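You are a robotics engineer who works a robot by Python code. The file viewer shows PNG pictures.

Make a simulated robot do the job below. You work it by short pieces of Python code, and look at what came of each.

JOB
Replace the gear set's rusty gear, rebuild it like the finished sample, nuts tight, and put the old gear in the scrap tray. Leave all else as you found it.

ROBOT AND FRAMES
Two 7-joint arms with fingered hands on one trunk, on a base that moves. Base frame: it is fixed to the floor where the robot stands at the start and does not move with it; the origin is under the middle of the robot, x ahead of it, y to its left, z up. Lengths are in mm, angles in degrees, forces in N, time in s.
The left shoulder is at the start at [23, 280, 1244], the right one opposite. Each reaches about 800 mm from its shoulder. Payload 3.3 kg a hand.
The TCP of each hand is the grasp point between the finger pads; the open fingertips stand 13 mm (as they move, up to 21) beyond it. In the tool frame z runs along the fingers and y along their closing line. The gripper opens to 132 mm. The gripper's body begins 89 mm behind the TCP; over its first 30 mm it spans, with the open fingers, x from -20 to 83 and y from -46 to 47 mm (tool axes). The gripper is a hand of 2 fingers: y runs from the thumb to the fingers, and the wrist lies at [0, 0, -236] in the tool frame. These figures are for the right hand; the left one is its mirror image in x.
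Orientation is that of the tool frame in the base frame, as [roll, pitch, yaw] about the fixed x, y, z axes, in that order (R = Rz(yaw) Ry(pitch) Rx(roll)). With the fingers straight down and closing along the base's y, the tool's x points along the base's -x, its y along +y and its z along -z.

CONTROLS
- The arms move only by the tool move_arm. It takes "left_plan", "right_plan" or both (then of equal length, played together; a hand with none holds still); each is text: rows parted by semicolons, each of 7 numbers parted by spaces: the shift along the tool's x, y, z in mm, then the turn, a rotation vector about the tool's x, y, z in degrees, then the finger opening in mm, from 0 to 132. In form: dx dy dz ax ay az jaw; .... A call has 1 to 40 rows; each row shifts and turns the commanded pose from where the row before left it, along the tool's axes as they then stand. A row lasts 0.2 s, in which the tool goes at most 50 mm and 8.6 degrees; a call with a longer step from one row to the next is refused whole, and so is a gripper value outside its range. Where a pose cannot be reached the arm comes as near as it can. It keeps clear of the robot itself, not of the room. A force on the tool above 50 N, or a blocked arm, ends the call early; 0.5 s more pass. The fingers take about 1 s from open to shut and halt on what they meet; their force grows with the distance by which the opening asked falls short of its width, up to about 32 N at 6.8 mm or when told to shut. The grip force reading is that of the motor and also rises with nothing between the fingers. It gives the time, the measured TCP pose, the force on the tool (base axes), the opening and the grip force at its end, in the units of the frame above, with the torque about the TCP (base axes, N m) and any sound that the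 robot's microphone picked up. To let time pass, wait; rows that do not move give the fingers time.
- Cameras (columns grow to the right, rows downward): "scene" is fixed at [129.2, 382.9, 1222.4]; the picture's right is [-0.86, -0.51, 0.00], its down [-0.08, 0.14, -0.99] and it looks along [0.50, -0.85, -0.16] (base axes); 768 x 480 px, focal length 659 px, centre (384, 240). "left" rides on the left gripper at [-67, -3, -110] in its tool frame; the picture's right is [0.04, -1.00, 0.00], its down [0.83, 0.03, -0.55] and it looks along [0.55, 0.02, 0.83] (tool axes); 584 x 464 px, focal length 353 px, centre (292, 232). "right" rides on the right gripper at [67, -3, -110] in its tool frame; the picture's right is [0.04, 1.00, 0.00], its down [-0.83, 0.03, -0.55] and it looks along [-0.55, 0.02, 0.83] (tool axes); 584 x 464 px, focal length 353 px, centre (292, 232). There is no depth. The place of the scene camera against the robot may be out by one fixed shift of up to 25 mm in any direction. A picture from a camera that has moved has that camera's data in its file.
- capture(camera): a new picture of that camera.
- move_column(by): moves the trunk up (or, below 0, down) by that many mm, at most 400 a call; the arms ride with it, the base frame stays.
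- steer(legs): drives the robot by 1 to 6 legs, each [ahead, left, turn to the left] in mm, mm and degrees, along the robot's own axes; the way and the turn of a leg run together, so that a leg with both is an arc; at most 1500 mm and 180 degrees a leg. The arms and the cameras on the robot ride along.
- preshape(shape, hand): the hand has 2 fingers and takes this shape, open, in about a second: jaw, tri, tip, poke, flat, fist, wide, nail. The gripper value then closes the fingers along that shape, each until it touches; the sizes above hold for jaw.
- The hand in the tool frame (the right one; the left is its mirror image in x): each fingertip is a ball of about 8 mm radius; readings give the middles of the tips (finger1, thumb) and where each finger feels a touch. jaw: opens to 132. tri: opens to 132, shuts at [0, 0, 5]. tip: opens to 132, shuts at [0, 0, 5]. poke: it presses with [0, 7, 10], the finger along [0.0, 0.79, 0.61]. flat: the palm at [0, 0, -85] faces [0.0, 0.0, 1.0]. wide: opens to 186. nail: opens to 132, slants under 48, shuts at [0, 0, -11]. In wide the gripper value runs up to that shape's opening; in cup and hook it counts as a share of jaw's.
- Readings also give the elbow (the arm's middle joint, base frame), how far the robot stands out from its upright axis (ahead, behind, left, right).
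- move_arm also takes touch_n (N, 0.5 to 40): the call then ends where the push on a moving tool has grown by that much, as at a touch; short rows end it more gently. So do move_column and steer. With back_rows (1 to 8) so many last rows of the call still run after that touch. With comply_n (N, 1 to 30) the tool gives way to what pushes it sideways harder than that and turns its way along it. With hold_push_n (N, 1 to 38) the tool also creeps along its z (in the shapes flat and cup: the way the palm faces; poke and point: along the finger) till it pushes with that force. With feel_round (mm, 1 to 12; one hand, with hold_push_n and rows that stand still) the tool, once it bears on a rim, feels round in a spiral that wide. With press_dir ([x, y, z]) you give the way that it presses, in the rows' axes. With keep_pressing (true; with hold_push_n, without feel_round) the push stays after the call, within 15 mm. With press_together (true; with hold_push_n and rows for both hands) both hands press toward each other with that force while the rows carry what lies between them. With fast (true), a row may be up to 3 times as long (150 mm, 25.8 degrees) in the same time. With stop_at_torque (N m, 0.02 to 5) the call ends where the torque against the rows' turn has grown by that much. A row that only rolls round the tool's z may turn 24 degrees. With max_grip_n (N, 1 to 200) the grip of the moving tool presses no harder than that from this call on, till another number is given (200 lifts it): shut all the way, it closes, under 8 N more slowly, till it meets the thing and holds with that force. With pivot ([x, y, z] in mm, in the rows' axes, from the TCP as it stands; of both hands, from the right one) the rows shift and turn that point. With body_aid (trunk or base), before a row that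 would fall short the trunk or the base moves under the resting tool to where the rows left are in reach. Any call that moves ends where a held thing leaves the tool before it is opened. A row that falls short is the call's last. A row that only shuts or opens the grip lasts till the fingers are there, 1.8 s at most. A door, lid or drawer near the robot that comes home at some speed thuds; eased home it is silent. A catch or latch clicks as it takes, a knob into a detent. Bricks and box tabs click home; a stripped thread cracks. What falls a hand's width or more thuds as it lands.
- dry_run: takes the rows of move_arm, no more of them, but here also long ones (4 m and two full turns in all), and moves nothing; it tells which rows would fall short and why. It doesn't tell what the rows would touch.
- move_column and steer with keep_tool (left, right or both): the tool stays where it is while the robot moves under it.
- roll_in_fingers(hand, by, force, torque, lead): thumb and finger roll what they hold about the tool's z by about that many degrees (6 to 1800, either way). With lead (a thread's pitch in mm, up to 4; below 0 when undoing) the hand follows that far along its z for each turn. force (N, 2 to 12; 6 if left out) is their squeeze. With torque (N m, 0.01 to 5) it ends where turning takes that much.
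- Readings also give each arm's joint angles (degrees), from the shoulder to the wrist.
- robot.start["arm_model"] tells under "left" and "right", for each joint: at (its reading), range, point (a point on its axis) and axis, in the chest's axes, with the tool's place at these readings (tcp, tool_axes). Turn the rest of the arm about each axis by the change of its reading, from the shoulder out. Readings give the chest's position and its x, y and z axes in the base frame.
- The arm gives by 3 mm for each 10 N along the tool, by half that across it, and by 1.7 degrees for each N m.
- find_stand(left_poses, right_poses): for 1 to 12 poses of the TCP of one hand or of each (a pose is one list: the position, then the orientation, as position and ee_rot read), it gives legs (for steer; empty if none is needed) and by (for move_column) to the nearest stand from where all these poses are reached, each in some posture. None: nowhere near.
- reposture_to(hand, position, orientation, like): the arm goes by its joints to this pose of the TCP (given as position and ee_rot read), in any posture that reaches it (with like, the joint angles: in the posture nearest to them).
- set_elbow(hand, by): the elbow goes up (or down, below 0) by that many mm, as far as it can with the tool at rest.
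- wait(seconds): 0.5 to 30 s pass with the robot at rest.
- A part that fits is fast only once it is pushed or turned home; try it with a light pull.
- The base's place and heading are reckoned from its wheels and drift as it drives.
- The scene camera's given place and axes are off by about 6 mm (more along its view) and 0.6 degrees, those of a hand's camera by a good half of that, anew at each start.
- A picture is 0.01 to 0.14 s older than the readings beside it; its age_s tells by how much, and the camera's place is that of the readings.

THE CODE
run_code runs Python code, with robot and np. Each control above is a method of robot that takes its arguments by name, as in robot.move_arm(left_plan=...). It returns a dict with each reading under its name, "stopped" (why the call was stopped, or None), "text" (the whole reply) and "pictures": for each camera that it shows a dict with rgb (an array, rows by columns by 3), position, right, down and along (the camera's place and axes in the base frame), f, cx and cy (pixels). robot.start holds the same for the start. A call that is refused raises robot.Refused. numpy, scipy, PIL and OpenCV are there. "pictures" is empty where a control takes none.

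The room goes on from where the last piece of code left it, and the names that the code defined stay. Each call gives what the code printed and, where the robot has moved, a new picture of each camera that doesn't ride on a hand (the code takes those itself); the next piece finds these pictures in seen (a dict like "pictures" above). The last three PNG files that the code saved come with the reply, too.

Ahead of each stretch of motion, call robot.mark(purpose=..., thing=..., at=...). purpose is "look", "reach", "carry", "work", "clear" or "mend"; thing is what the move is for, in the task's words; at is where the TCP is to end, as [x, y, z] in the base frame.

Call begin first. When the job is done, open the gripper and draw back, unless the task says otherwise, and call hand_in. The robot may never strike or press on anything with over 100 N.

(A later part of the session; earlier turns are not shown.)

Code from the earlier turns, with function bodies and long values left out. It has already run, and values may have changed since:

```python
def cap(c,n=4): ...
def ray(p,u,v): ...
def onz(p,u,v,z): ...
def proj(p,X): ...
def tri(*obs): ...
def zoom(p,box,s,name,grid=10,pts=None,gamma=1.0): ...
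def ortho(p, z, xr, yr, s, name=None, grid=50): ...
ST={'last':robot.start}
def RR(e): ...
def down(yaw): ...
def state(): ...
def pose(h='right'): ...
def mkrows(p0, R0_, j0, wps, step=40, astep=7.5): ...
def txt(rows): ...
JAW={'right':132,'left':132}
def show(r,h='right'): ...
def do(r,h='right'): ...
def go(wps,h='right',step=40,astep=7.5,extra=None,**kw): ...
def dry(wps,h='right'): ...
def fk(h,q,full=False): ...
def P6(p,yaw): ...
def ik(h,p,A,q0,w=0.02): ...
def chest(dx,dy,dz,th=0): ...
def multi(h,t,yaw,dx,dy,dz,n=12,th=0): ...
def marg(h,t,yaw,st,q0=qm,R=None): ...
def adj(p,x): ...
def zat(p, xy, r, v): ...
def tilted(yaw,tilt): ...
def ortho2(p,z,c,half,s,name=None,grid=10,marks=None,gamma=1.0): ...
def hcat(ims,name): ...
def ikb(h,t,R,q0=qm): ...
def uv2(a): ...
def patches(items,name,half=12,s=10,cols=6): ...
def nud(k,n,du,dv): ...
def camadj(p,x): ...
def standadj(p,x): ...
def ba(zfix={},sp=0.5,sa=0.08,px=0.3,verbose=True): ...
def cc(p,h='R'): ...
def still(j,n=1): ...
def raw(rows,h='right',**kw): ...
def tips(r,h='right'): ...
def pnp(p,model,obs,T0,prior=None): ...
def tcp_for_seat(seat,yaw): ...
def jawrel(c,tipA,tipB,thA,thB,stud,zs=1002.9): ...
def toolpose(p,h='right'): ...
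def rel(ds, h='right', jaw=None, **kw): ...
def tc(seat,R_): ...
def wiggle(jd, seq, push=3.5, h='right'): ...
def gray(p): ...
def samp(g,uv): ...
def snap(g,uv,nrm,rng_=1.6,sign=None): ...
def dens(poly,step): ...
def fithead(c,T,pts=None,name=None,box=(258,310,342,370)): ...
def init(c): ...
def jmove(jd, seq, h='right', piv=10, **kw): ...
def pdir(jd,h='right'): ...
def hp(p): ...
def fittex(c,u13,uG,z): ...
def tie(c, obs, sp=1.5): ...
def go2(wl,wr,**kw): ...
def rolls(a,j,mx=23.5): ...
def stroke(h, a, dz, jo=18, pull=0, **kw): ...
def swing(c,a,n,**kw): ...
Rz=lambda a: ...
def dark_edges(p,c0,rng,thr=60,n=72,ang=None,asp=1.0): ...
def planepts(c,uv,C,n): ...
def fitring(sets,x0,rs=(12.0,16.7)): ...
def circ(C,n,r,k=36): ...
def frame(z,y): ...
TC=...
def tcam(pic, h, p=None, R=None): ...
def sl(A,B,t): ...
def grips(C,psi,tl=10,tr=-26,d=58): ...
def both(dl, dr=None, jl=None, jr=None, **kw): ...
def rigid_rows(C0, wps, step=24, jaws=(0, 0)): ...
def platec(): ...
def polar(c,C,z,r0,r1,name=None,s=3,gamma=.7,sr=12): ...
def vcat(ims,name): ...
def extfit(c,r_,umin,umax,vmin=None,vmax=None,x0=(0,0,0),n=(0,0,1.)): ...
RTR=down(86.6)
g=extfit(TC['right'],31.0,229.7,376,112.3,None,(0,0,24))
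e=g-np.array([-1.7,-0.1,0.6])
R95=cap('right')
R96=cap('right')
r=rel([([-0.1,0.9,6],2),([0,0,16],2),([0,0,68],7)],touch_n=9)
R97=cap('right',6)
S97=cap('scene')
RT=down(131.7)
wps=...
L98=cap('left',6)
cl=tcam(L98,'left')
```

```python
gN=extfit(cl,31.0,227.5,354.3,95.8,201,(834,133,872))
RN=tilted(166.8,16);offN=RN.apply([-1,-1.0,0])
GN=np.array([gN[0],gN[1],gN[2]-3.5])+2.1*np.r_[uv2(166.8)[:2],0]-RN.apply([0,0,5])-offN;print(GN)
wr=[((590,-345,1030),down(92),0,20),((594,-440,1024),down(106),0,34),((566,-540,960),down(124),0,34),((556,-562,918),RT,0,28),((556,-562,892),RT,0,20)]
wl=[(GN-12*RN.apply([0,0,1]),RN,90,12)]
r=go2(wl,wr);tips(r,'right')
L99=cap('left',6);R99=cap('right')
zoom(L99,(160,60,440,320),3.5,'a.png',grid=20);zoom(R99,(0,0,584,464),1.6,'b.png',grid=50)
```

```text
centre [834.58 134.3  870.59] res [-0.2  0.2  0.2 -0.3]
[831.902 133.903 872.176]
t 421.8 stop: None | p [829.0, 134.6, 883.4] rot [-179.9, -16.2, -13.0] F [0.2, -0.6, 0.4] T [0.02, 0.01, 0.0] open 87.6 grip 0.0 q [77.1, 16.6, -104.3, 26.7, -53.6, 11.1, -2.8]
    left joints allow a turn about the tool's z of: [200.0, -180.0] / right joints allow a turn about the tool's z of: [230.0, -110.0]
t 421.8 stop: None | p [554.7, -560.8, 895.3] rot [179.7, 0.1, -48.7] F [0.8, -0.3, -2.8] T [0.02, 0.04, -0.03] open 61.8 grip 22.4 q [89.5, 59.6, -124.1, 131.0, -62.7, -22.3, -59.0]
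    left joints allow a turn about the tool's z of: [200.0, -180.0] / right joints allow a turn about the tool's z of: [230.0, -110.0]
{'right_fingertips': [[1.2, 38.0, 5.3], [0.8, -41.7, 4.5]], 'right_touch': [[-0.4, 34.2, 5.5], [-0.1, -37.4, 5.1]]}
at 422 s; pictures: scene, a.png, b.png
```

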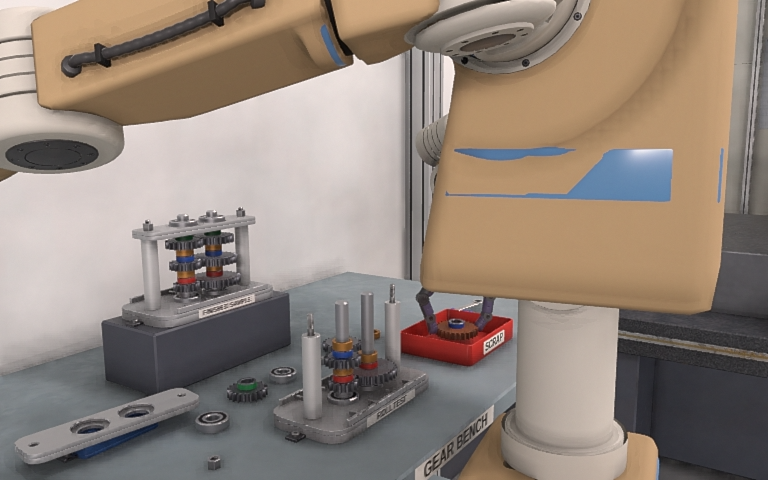

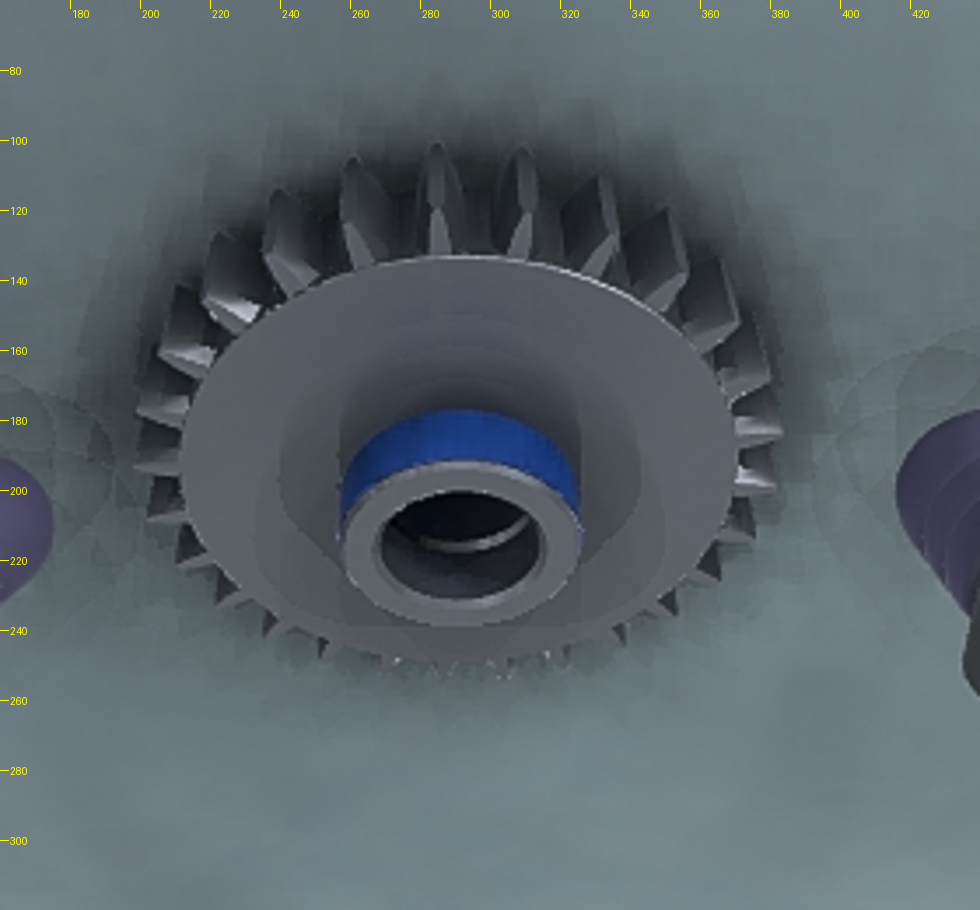

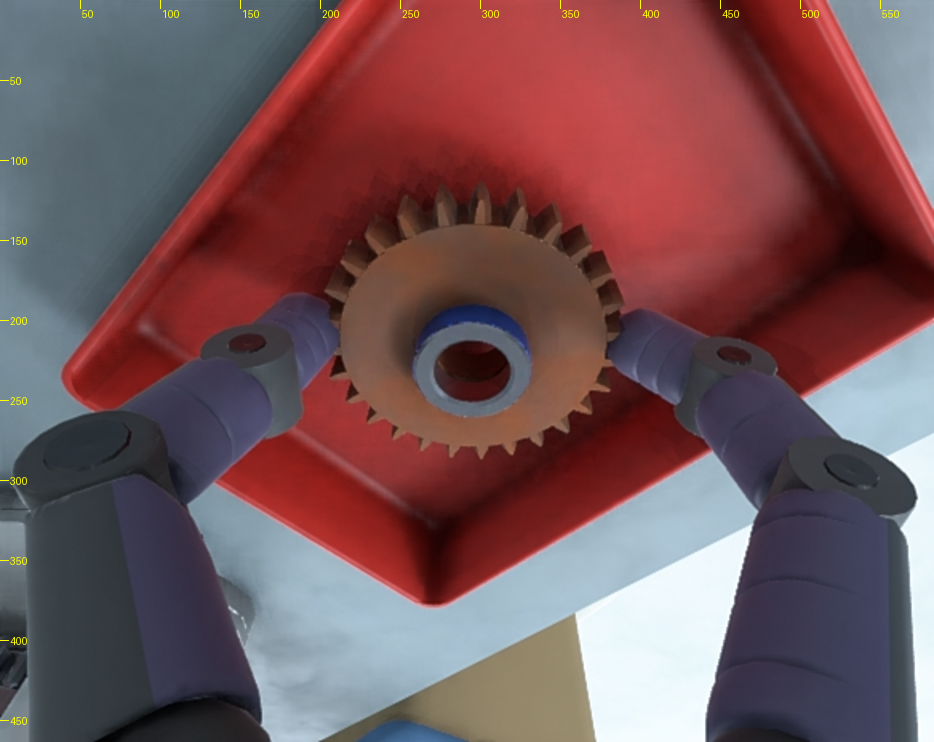

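```python
r=rel([([0,0,-12],2),([0,0,-11],4)],touch_n=3)
robot.mark(purpose='clear',thing='rusty gear',at=[556,-562,890])
r=raw(still(80,2)+[[0,0,-12,0,0,0,80]])
L99=cap('left',6);cl=tcam(L99,'left');zoom(L99,(160,60,440,320),3.5,'a.png',grid=20)
R100=cap('right');zoom(R100,(0,0,584,464),1.6,'b.png',grid=50)
print(pose('left')[0])
```

```text
t 423.5 stop: stopped in row 6 (right hand): the force on the tool changed by as much as was asked; the commanded pose now lies on the row's line, as far along as the tool got | p [553.8, -561.0, 878.5] rot [179.7, 0.2, -48.7] F [-0.3, 0.3, -2.1] T [0.04, -0.02, 0.0] open 62.0 grip 22.3 q [85.8, 58.8, -124.4, 128.1, -59.6, -24.3, -61.8]
    right joints allow a turn about the tool's z of: [230.0, -110.0] / stopped in row 6 (right hand): the force on the tool changed by as much as was asked; the commanded pose now lies on the row's line, as far along as the tool got
t 425.4 stop: None | p [553.8, -562.0, 889.1] rot [179.8, 0.2, -48.7] F [-0.3, 0.1, 0.5] T [0.0, 0.01, -0.04] open 81.4 grip 0.1 q [87.8, 59.6, -123.8, 130.1, -61.8, -23.2, -60.1]
    right joints allow a turn about the tool's z of: [230.0, -110.0]
[828.9 134.6 883.5]
at 425 s; pictures: scene, a.png, b.png
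```

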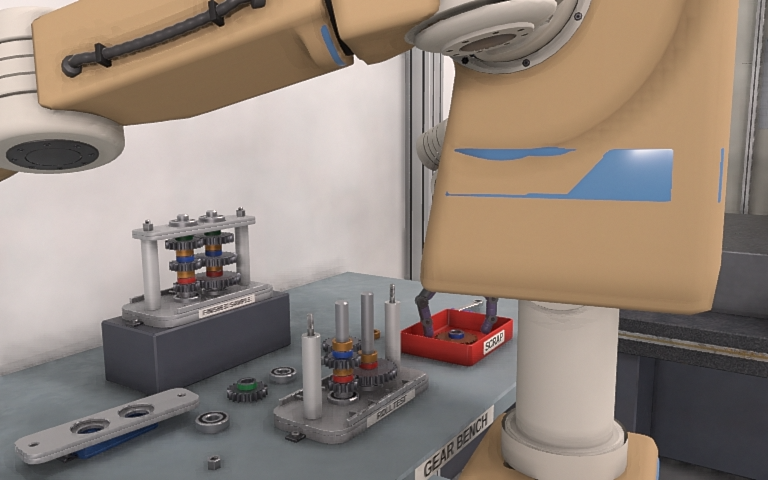

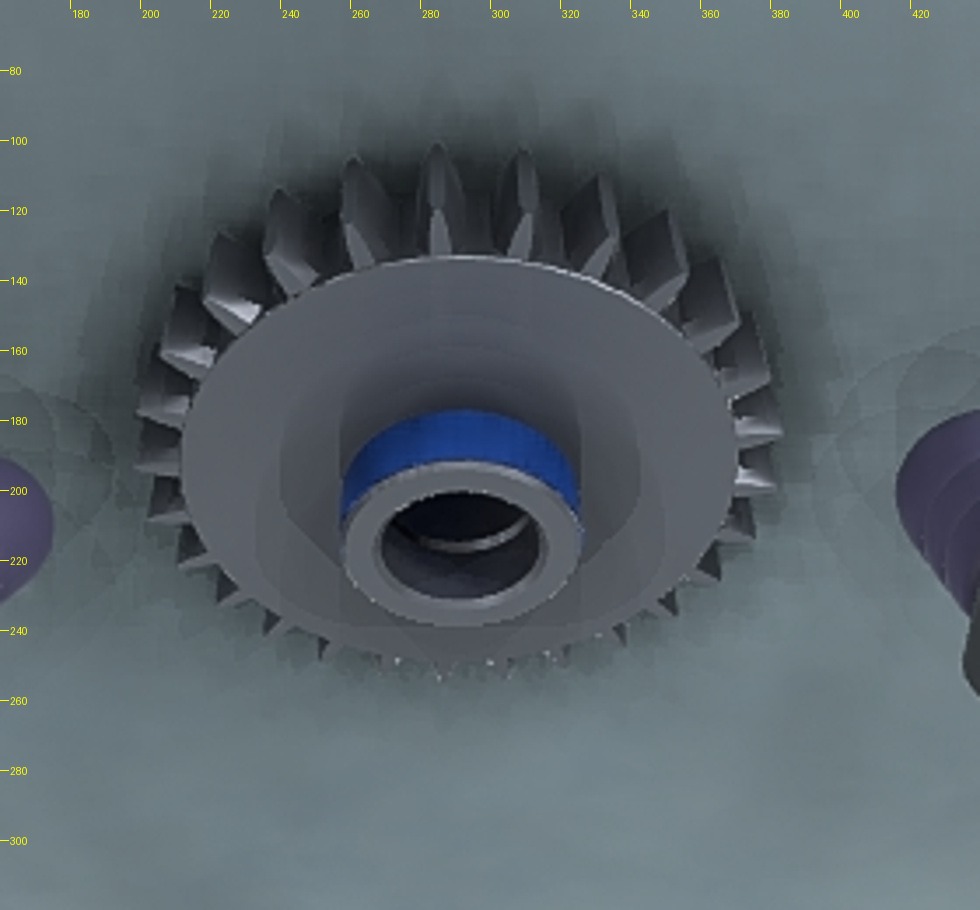

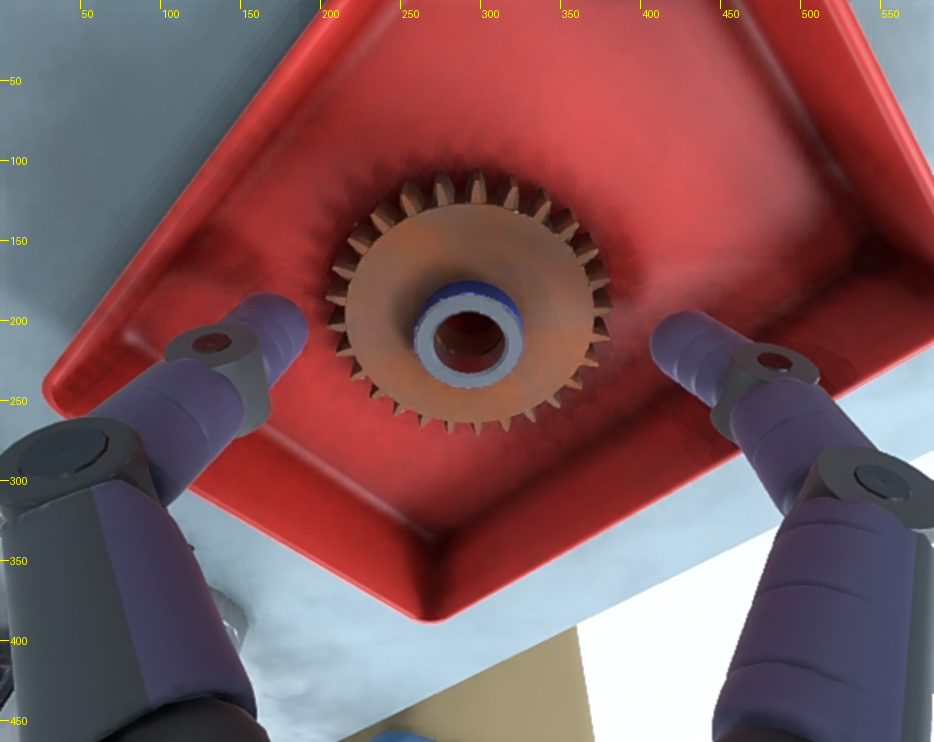

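```python
gN=extfit(cl,31.0,211.5,370.5,132.5,249,(834,133,872))
GN=np.array([gN[0],gN[1],gN[2]-3.5])+2.1*np.r_[uv2(166.8)[:2],0]-RN.apply([0,0,5])-offN;print(GN)
robot.mark(purpose='reach',thing='new gear',at=GN.round(1).tolist())
p,R=pose('left');e=GN-p;print(e)
r=rel([([e[0],e[1],e[2]*0.55],2),([0,0,e[2]*0.45],3)],'left',jaw=82,touch_n=2.5)
L101=cap('left',6);c=tcam(L101,'left');zoom(L101,(160,60,440,320),3.5,'a.png',grid=20)
```

```text
centre [834.57 133.32 870.84] res [-0.3  0.3  0.4 -0.5]
[831.89  132.923 872.427]
[  2.99   -1.677 -11.073]
t 427.0 stop: stopped in row 5 (left hand): the force on the tool changed by as much as was asked; the commanded pose now lies on the row's line, as far along as the tool got | p [832.6, 131.8, 874.6] rot [179.9, -16.2, -13.0] F [-0.8, 1.0, 1.0] T [-0.03, -0.03, 0.0] open 81.8 grip 0.2 q [75.9, 11.0, -113.7, 17.2, -49.9, 20.9, 0.0]
    left joints allow a turn about the tool's z of: [200.0, -170.0] / stopped in row 5 (left hand): the force on the tool changed by as much as was asked; the commanded pose now lies on the row's line, as far along as the tool got
at 427 s; pictures: scene, a.png
```

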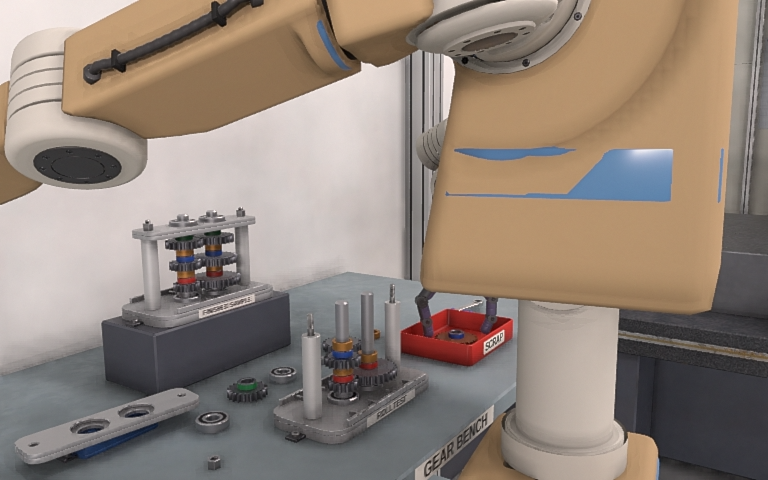

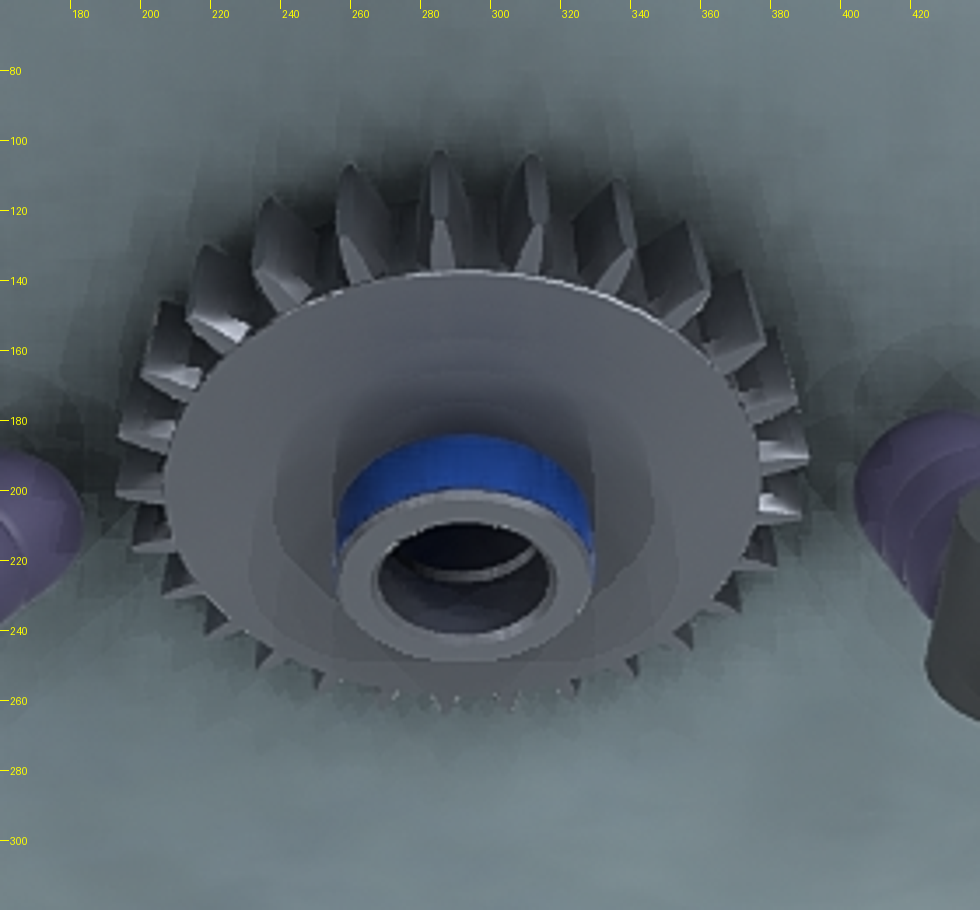

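```python
g=extfit(c,31.0,206.8,377,136.7,258,(834,133,872))
p,R=pose('left');bc=p+R.apply([-1,-1,5]);print(bc,g-bc,(g-bc)[:2]@uv2(166.8)[:2]);tips(ST['last'],'left')
# hub top ring for a second estimate
h=extfit(c,13.2,256,330,199,248.7,(834,133,880))
```

```text
centre [834.24 131.84 870.29] res [-0.2  0.2  0.2 -0.3]
[833.247 132.668 869.518] [ 0.997 -0.824  0.768] -1.1592501839732503
{'left_fingertips': [[-0.1, 49.2, 4.7], [0.2, -48.8, 4.4]], 'left_touch': [[-4.4, 52.5, 14.4], None]}
centre [834.87 131.93 878.39] res [-0.2  0.2  0.3 -0.3]
at 427 s; pictures: none, as the robot has not moved
```

```python
r=raw(still(0,3),'left',max_grip_n=22,hold_push_n=2.5);tips(r,'left')
L102=cap('left',4);zoom(L102,(160,60,440,320),3,'a.png',grid=20)
if 58<r['left_opening']<72:
    robot.mark(purpose='carry',thing='new gear',at=[573,-307,940])
    r=rel([([-2,0,6],2),([-6,1,12],2)],'left');tips(r,'left')
L103=cap('left',6);zoom(L103,(160,60,440,320),3.5,'b.png',grid=20)
```

```text
t 429.1 stop: None | p [833.0, 131.5, 874.2] rot [180.0, -16.2, -13.0] F [0.2, 2.2, 1.9] T [-0.03, -0.01, 0.0] open 61.5 grip 21.7 q [75.9, 10.7, -114.9, 16.8, -49.4, 21.7, 0.9]
    left joints allow a turn about the tool's z of: [200.0, -170.0]
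{'left_fingertips': [[-0.7, 39.5, 5.5], [0.1, -40.2, 3.1]], 'left_touch': [[0.1, 36.5, 6.2], [-0.1, -36.2, 5.8]]}
t 430.7 stop: stopped in row 4 (left hand): the held thing left the tool; the commanded pose is now the measured one | p [824.2, 132.0, 892.6] rot [-179.9, -16.3, -13.0] F [-0.9, -0.2, -0.1] T [-0.01, 0.0, 0.0] open 12.1 grip 22.0 q [79.1, 20.8, -105.4, 36.7, -53.2, 8.5, 2.2]
    left joints allow a turn about the tool's z of: [200.0, -360.0] / stopped in row 4 (left hand): the held thing left the tool; the commanded pose is now the measured one
{'left_fingertips': [[-0.1, 1.1, -2.4], [0.3, -10.2, 1.3]]}
at 431 s; pictures: scene, a.png, b.png
```

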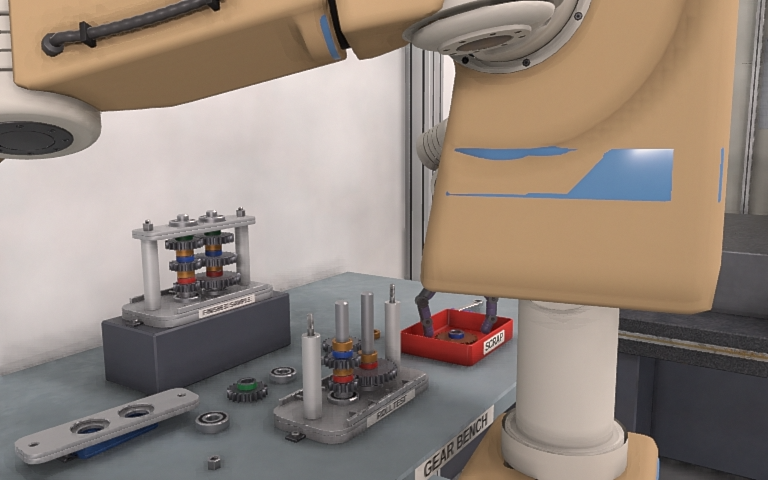

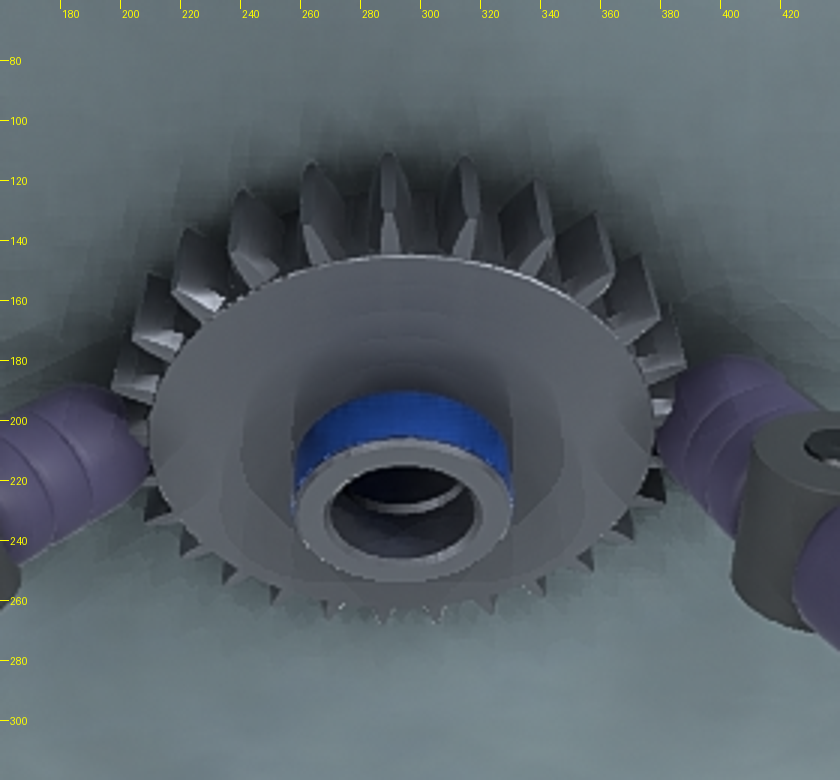

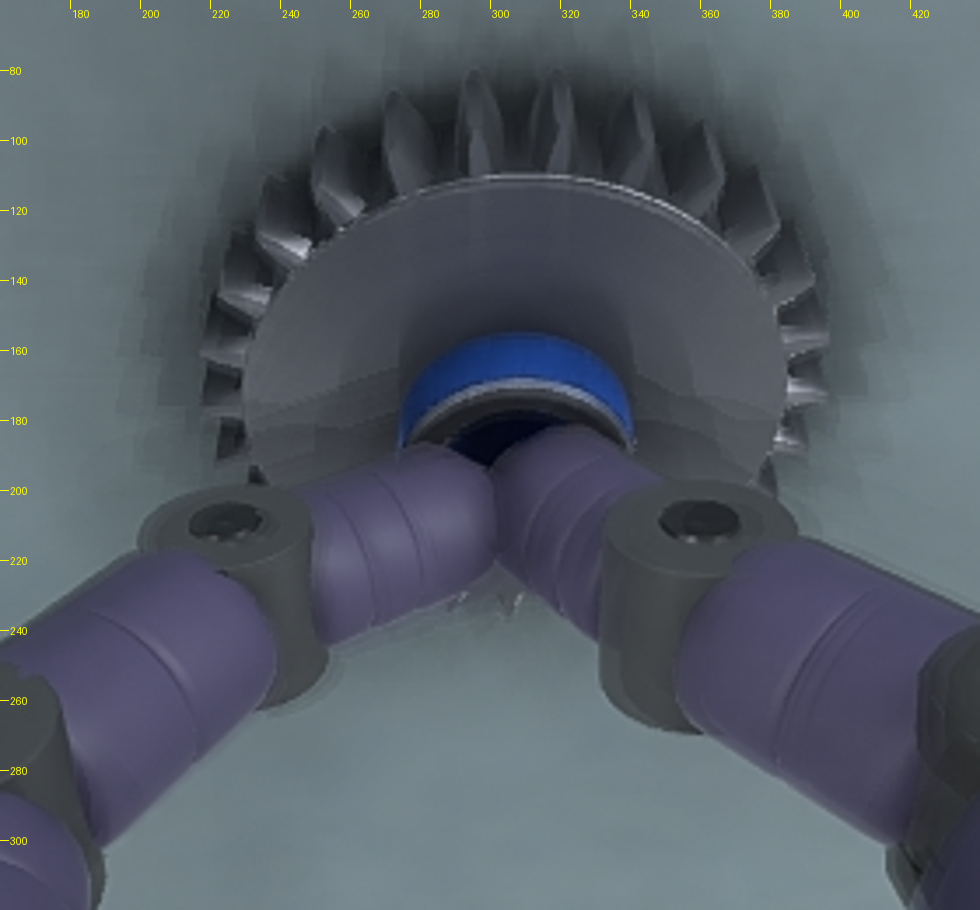

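```python
robot.mark(purpose='mend',thing='new gear',at=[824,130,869])
p,R=pose('left');JAW['left']=6
wl=[(p-22*R.apply([0,0,1]),RN,60,8)]
wr=[((565,-560,935),down(125),70,25),((640,-545,945),down(105),52,35),((698.5,-530.3,905),RTR,42,28)]
r=go2(wl,wr)
r=robot.preshape(shape='nail',hand='left');do(r,'left');JAW['left']=132
L104=cap('left',6);cl=tcam(L104,'left');zoom(L104,(200,40,420,240),4.5,'a.png',grid=10)
R104=cap('right',6);zoom(R104,(200,100,400,300),4.5,'b.png',grid=10)
print(state()['chest position'])
```

```text
t 433.8 stop: None | p [820.2, 134.2, 911.1] rot [-180.0, -16.3, -13.0] F [0.0, -0.5, -0.5] T [-0.01, -0.05, -0.01] open 60.0 grip 0.1 q [81.3, 24.9, -103.1, 44.6, -55.8, 5.0, 4.0]
    left joints allow a turn about the tool's z of: [200.0, -360.0] / right joints allow a turn about the tool's z of: [200.0, -150.0]
t 433.8 stop: None | p [698.6, -528.6, 904.7] rot [-179.8, -0.1, -93.4] F [0.2, -1.0, 0.2] T [-0.02, 0.01, 0.01] open 40.7 grip 0.1 q [89.8, 43.5, -115.0, 97.7, -64.7, -4.1, -26.8]
    left joints allow a turn about the tool's z of: [200.0, -360.0] / right joints allow a turn about the tool's z of: [200.0, -150.0]
t 434.7 stop: None | p [820.2, 134.3, 911.1] rot [180.0, -16.3, -13.0] F [0.5, 0.3, -0.2] T [0.0, 0.0, 0.04] open 125.2 grip 0.1 q [81.3, 24.9, -103.1, 44.6, -55.7, 5.0, 4.0]
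[294.5, -242.0, 1313.9]
at 435 s; pictures: scene, a.png, b.png
```

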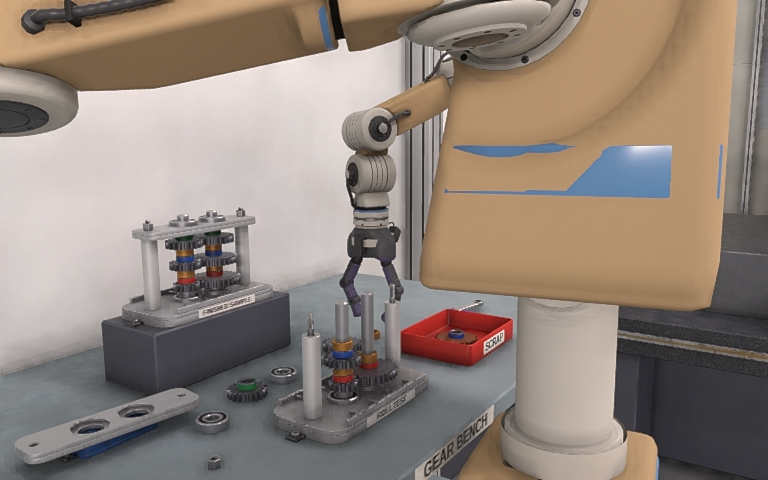

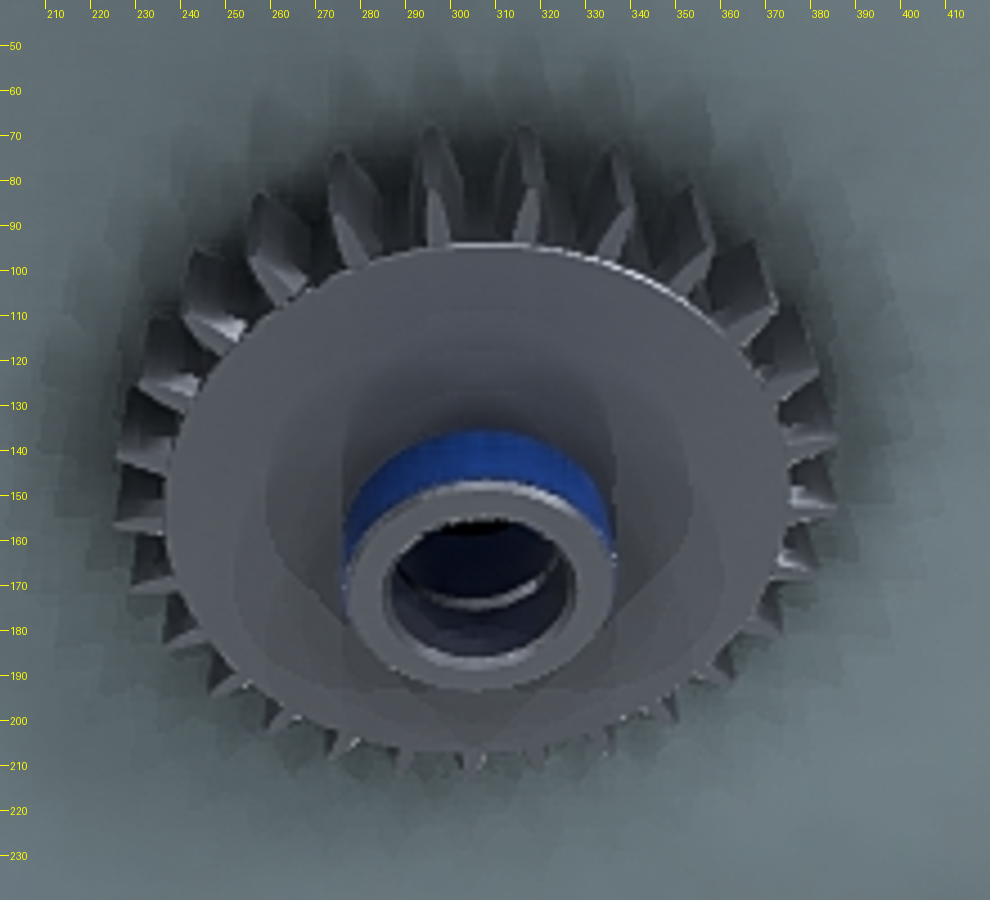

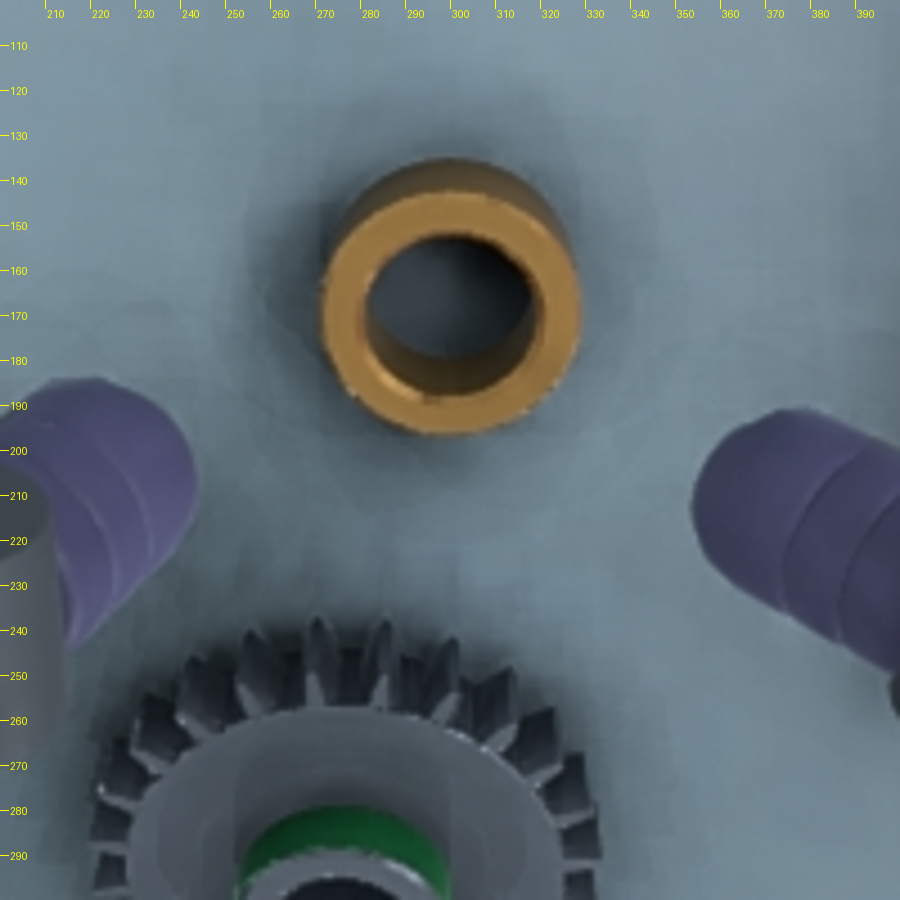

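```python
gN=extfit(cl,30.625,236.5,375.5,93.6,207.5,(828,138,872));hN=extfit(cl,13.0,276.7,336.7,146,193.3,(828,138,880))
vcat([polar(cl,gN,gN[2],26,40,s=4)],'b.png')
RN=tilted(166.8,16)
GN=np.array([gN[0],gN[1],gN[2]+1.5])-RN.apply([-1,-1,-3.5]);print(GN)
JAW['left']=125
dry([(GN+[-1,0,14],RN,40),(GN-[0,0,2],RN,38)],'left')
```

```text
centre [828.22 139.45 871.91] res [-0.3  0.3  0.3 -0.4]
centre [828.95 139.36 879.32] res [-0.2  0.2  0.2 -0.2]
[829.864 138.04  870.322]
every row is in reach
left fingertips at the last pose, as now bent (base frame): [[813.0, 67.0, 864.0], [847.0, 211.0, 865.0]]
at 435 s; pictures: scene, b.png
```

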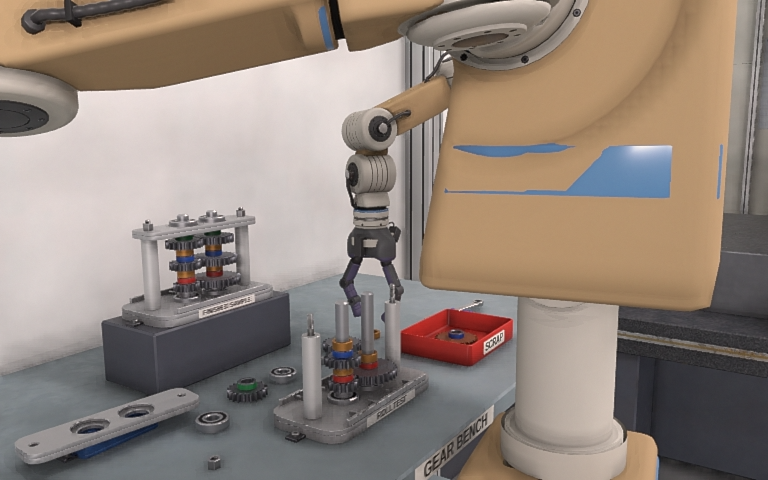

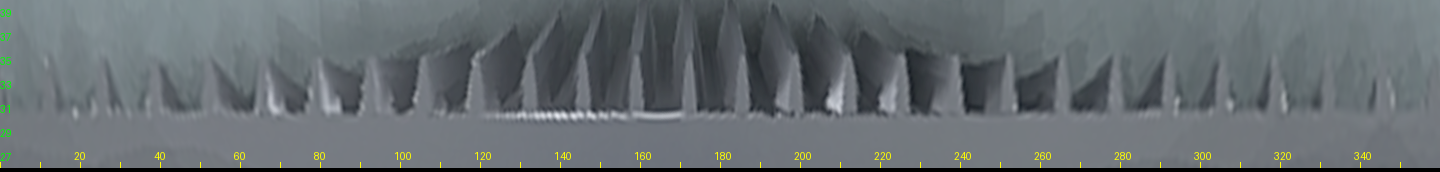

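```python
p,R=pose('left')
rows=mkrows(p,R,40,[(GN+[-3,0,26],RN,40,5),(GN+[0,0,8],RN,38,9)])
r=raw(rows,'left');tips(r,'left')
L105=cap('left',6);cl=tcam(L105,'left');zoom(L105,(180,100,420,300),4,'a.png',grid=10)
```

```text
t 436.9 stop: None | p [830.5, 138.7, 878.3] rot [180.0, -15.8, -13.4] F [-0.2, -0.5, 0.4] T [-0.03, -0.01, 0.0] open 43.0 grip 0.0 q [76.6, 12.7, -113.7, 20.1, -49.9, 20.0, 0.3]
    left joints allow a turn about the tool's z of: [200.0, -170.0]
{'left_fingertips': [[-0.5, 24.9, -10.9], [-0.3, -32.6, -7.4]]}
at 437 s; pictures: scene, a.png
```

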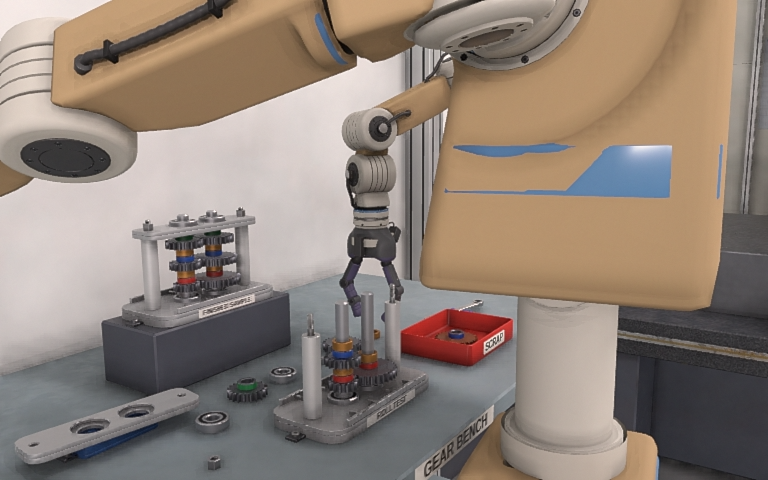

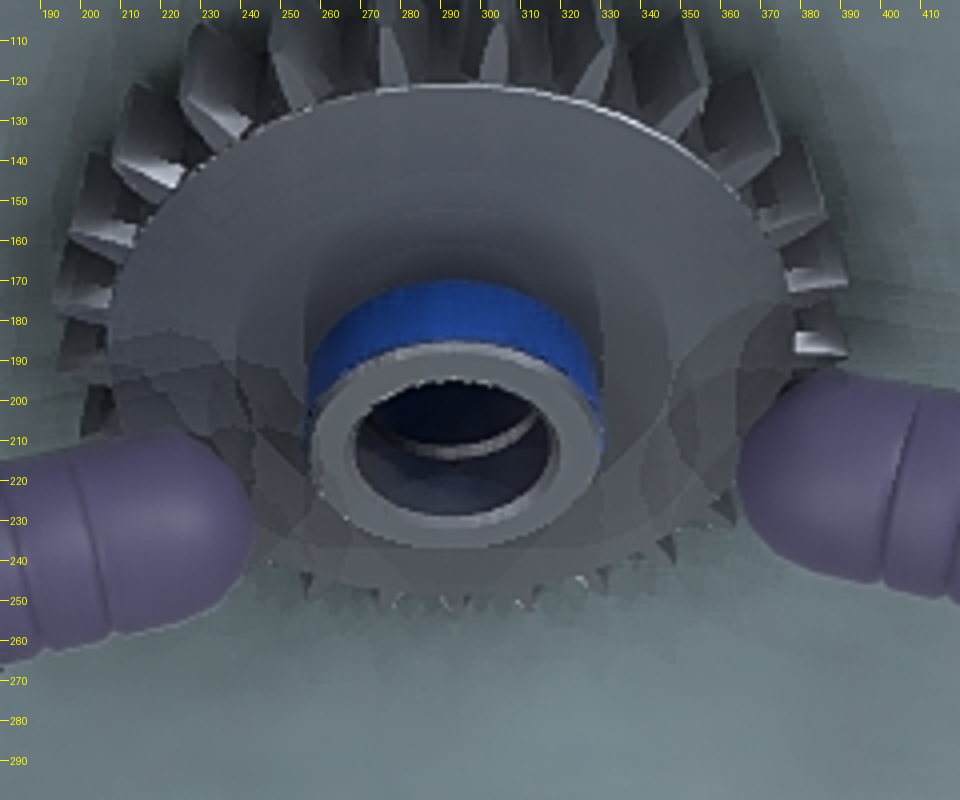

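```python
gN=extfit(cl,30.625,206.5,378.7,120.5,248,(828,138,872));hN=extfit(cl,13.0,256.7,331,185,236.7,(828,138,880))
p,R=pose('left');GN=np.array([gN[0],gN[1],gN[2]+1.5])-R.apply([-1,-1,-3.5]);e=GN-p;print(e)
r=rel([([e[0],e[1],-1],2),([0,0,e[2]-2],4)],'left',jaw=36,touch_n=2.5);tips(r,'left')
L106=cap('left',4);zoom(L106,(180,100,420,300),4,'a.png',grid=10)
```

```text
centre [827.46 140.33 872.53] res [ 0. -0. -0.  0.]
centre [828.67 140.29 879.91] res [-0.  0.  0. -0.]
[-1.409  0.216 -7.368]
t 438.8 stop: stopped in row 6 (left hand): the force on the tool changed by as much as was asked; the commanded pose now lies on the row's line, as far along as the tool got | p [829.2, 137.8, 870.2] rot [-179.9, -15.8, -13.4] F [0.4, -1.2, -0.5] T [0.01, 0.04, 0.0] open 35.6 grip 0.0 q [75.6, 11.8, -115.4, 18.5, -48.5, 21.5, 1.2]
    left joints allow a turn about the tool's z of: [200.0, -170.0] / stopped in row 6 (left hand): the force on the tool changed by as much as was asked; the commanded pose now lies on the row's line, as far along as the tool got
{'left_fingertips': [[0.0, 25.9, -10.4], [-0.2, -27.4, -10.7]], 'left_touch': [[-4.4, 22.2, -2.8], None]}
at 439 s; pictures: scene, a.png
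```

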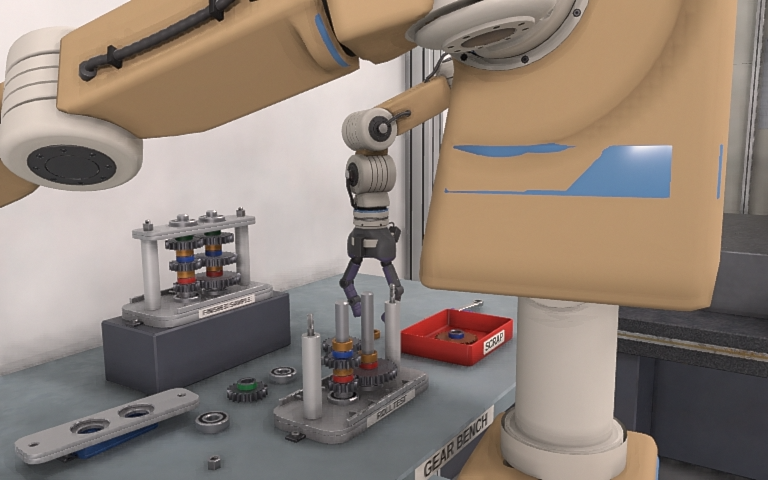

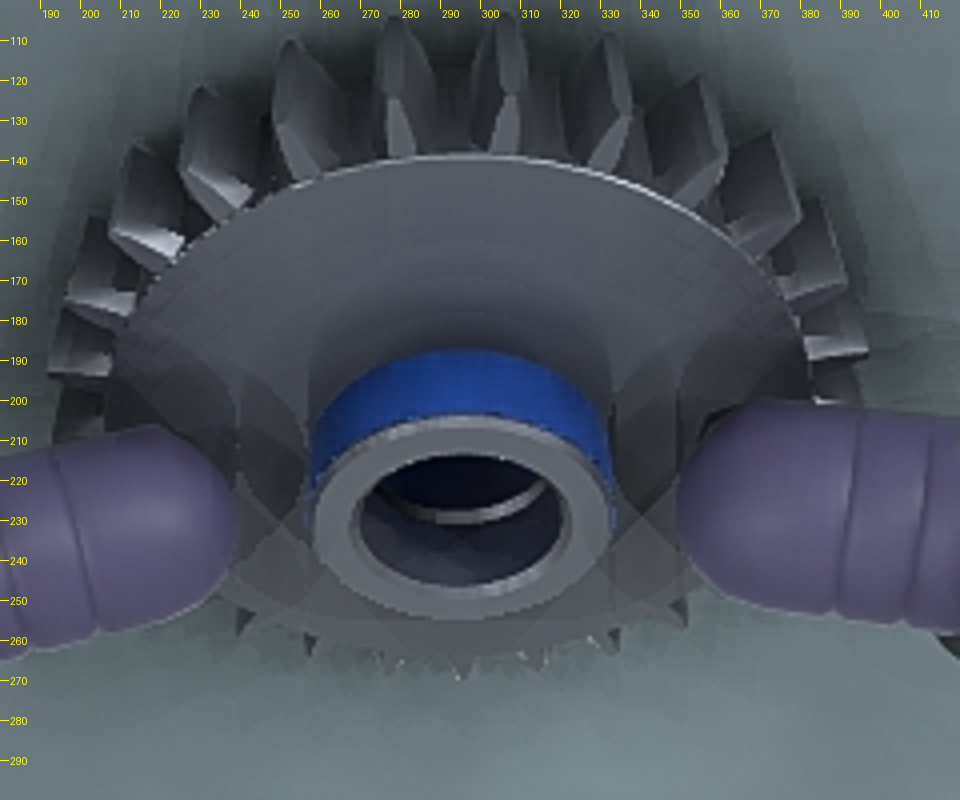

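```python
r=raw(still(0,3),'left',max_grip_n=14,hold_push_n=3);tips(r,'left')
L107=cap('left',4);zoom(L107,(180,100,420,300),4,'a.png',grid=10)
if 14<r['left_opening']<28:
    r=rel([([0,0,8],3),([0,0,0],2)],'left');tips(r,'left')
L108=cap('left',6);zoom(L108,(180,100,420,300),4,'b.png',grid=10)
```

```text
t 441.0 stop: None | p [830.1, 137.7, 870.1] rot [-179.9, -15.9, -13.4] F [-1.3, -0.3, 3.4] T [0.01, -0.03, -0.03] open 20.9 grip 14.3 q [75.3, 11.4, -116.8, 17.8, -47.7, 22.7, 2.0]
    left joints allow a turn about the tool's z of: [200.0, -170.0]
{'left_fingertips': [[-0.5, 17.2, -12.1], [0.1, -19.8, -11.5]], 'left_touch': [[1.0, 12.3, -9.0], [0.1, -13.0, -10.0]]}
t 442.1 stop: None | p [830.3, 136.5, 875.9] rot [-179.9, -15.8, -13.4] F [0.3, 0.2, -2.9] T [-0.04, 0.0, 0.03] open 16.1 grip 14.4 q [76.4, 13.2, -111.8, 21.0, -50.6, 18.2, -0.6]
    left joints allow a turn about the tool's z of: [200.0, -170.0]
{'left_fingertips': [[-0.4, 16.0, -9.5], [0.1, -18.1, -9.7]], 'left_touch': [[0.3, 10.5, -2.6], [-0.3, -14.1, -1.8]]}
at 442 s; pictures: scene, a.png, b.png
```

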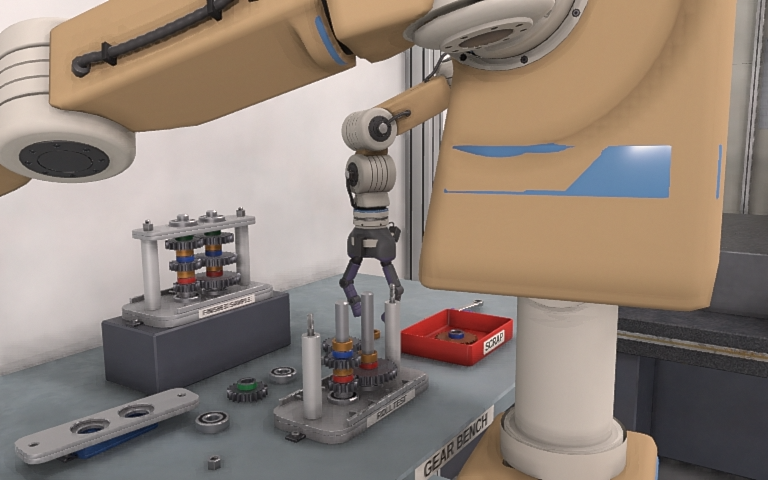

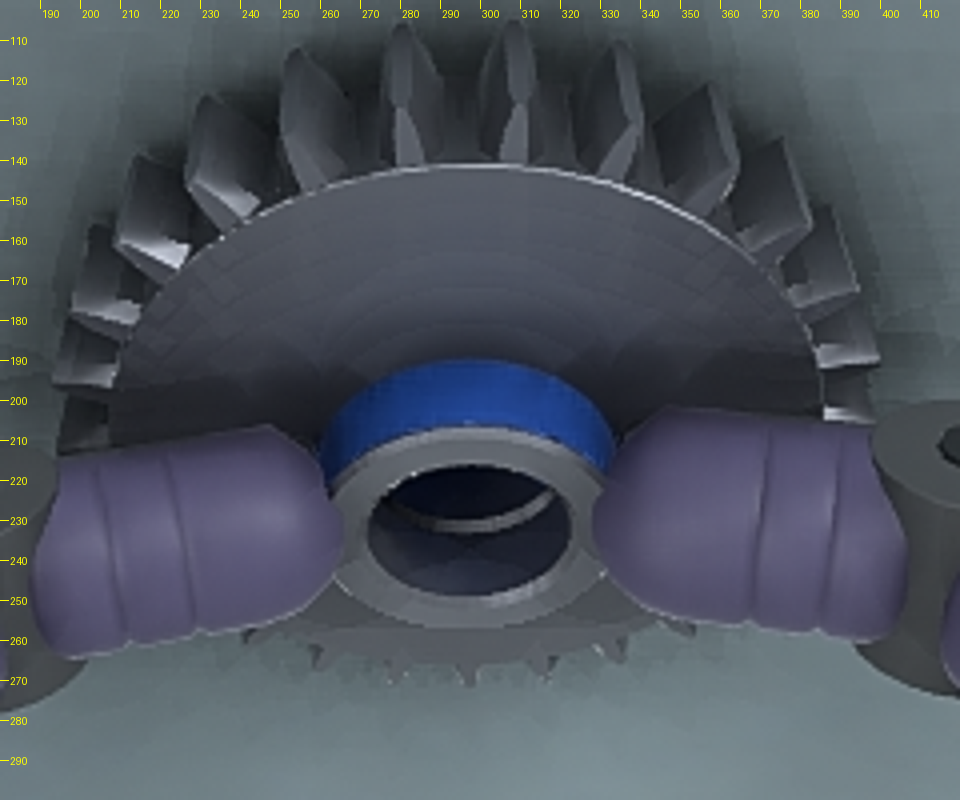

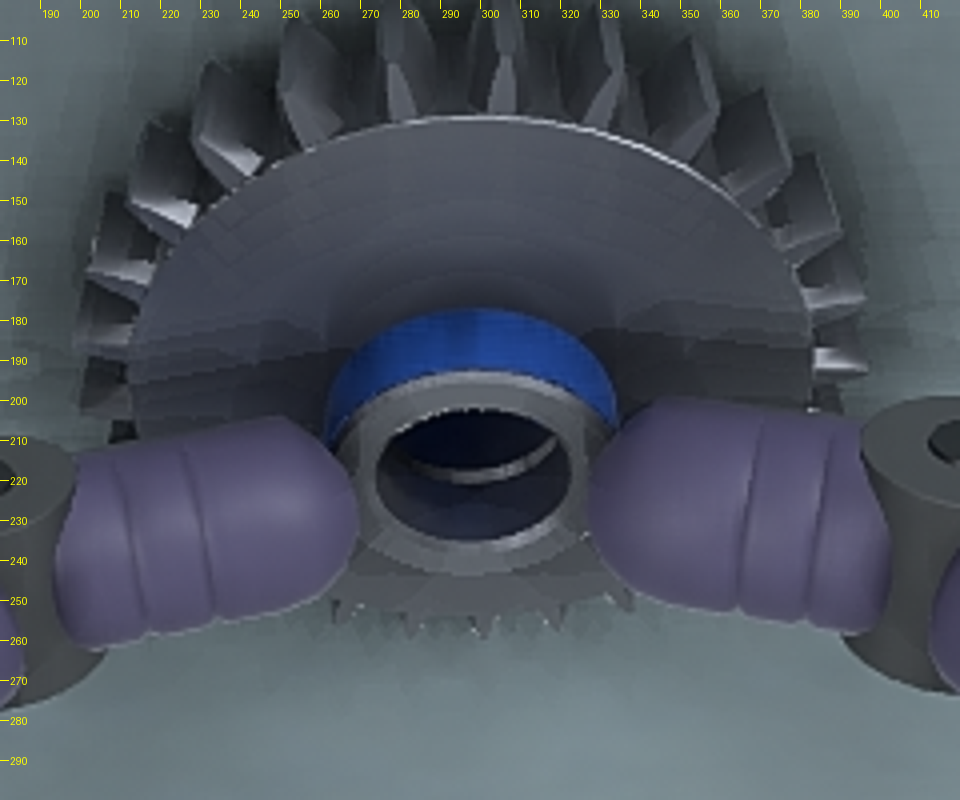

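```python
p,R=pose('left');nT=R.inv().apply([0,0,1.])
h1=extfit(TC['left'],13.0,260,336,205.5,256.7,(0,0,-10),nT)
g1=extfit(TC['left'],30.625,206.7,386,140.5,266,(0,0,-3),nT)
g2=extfit(TC['left'],30.625,212,383.3,128.5,254,(0,0,2),nT)
h2=extfit(TC['left'],13.0,262,335.3,191.7,243.5,(0,0,-5),nT)
print(p+R.apply(g2))
```

```text
centre [ 2.16 -2.33 -9.31] res [-0.4  0.4  0.6 -0.7]
centre [-1.46 -1.99 -3.45] res [ 0. -0. -0.  0.]
centre [-2.58 -2.57  3.53] res [-0.2  0.2  0.3 -0.4]
centre [ 0.51 -2.71 -3.23] res [-0.5  0.5  0.6 -0.7]
[829.411 139.36  871.805]
at 442 s; pictures: none, as the robot has not moved
```

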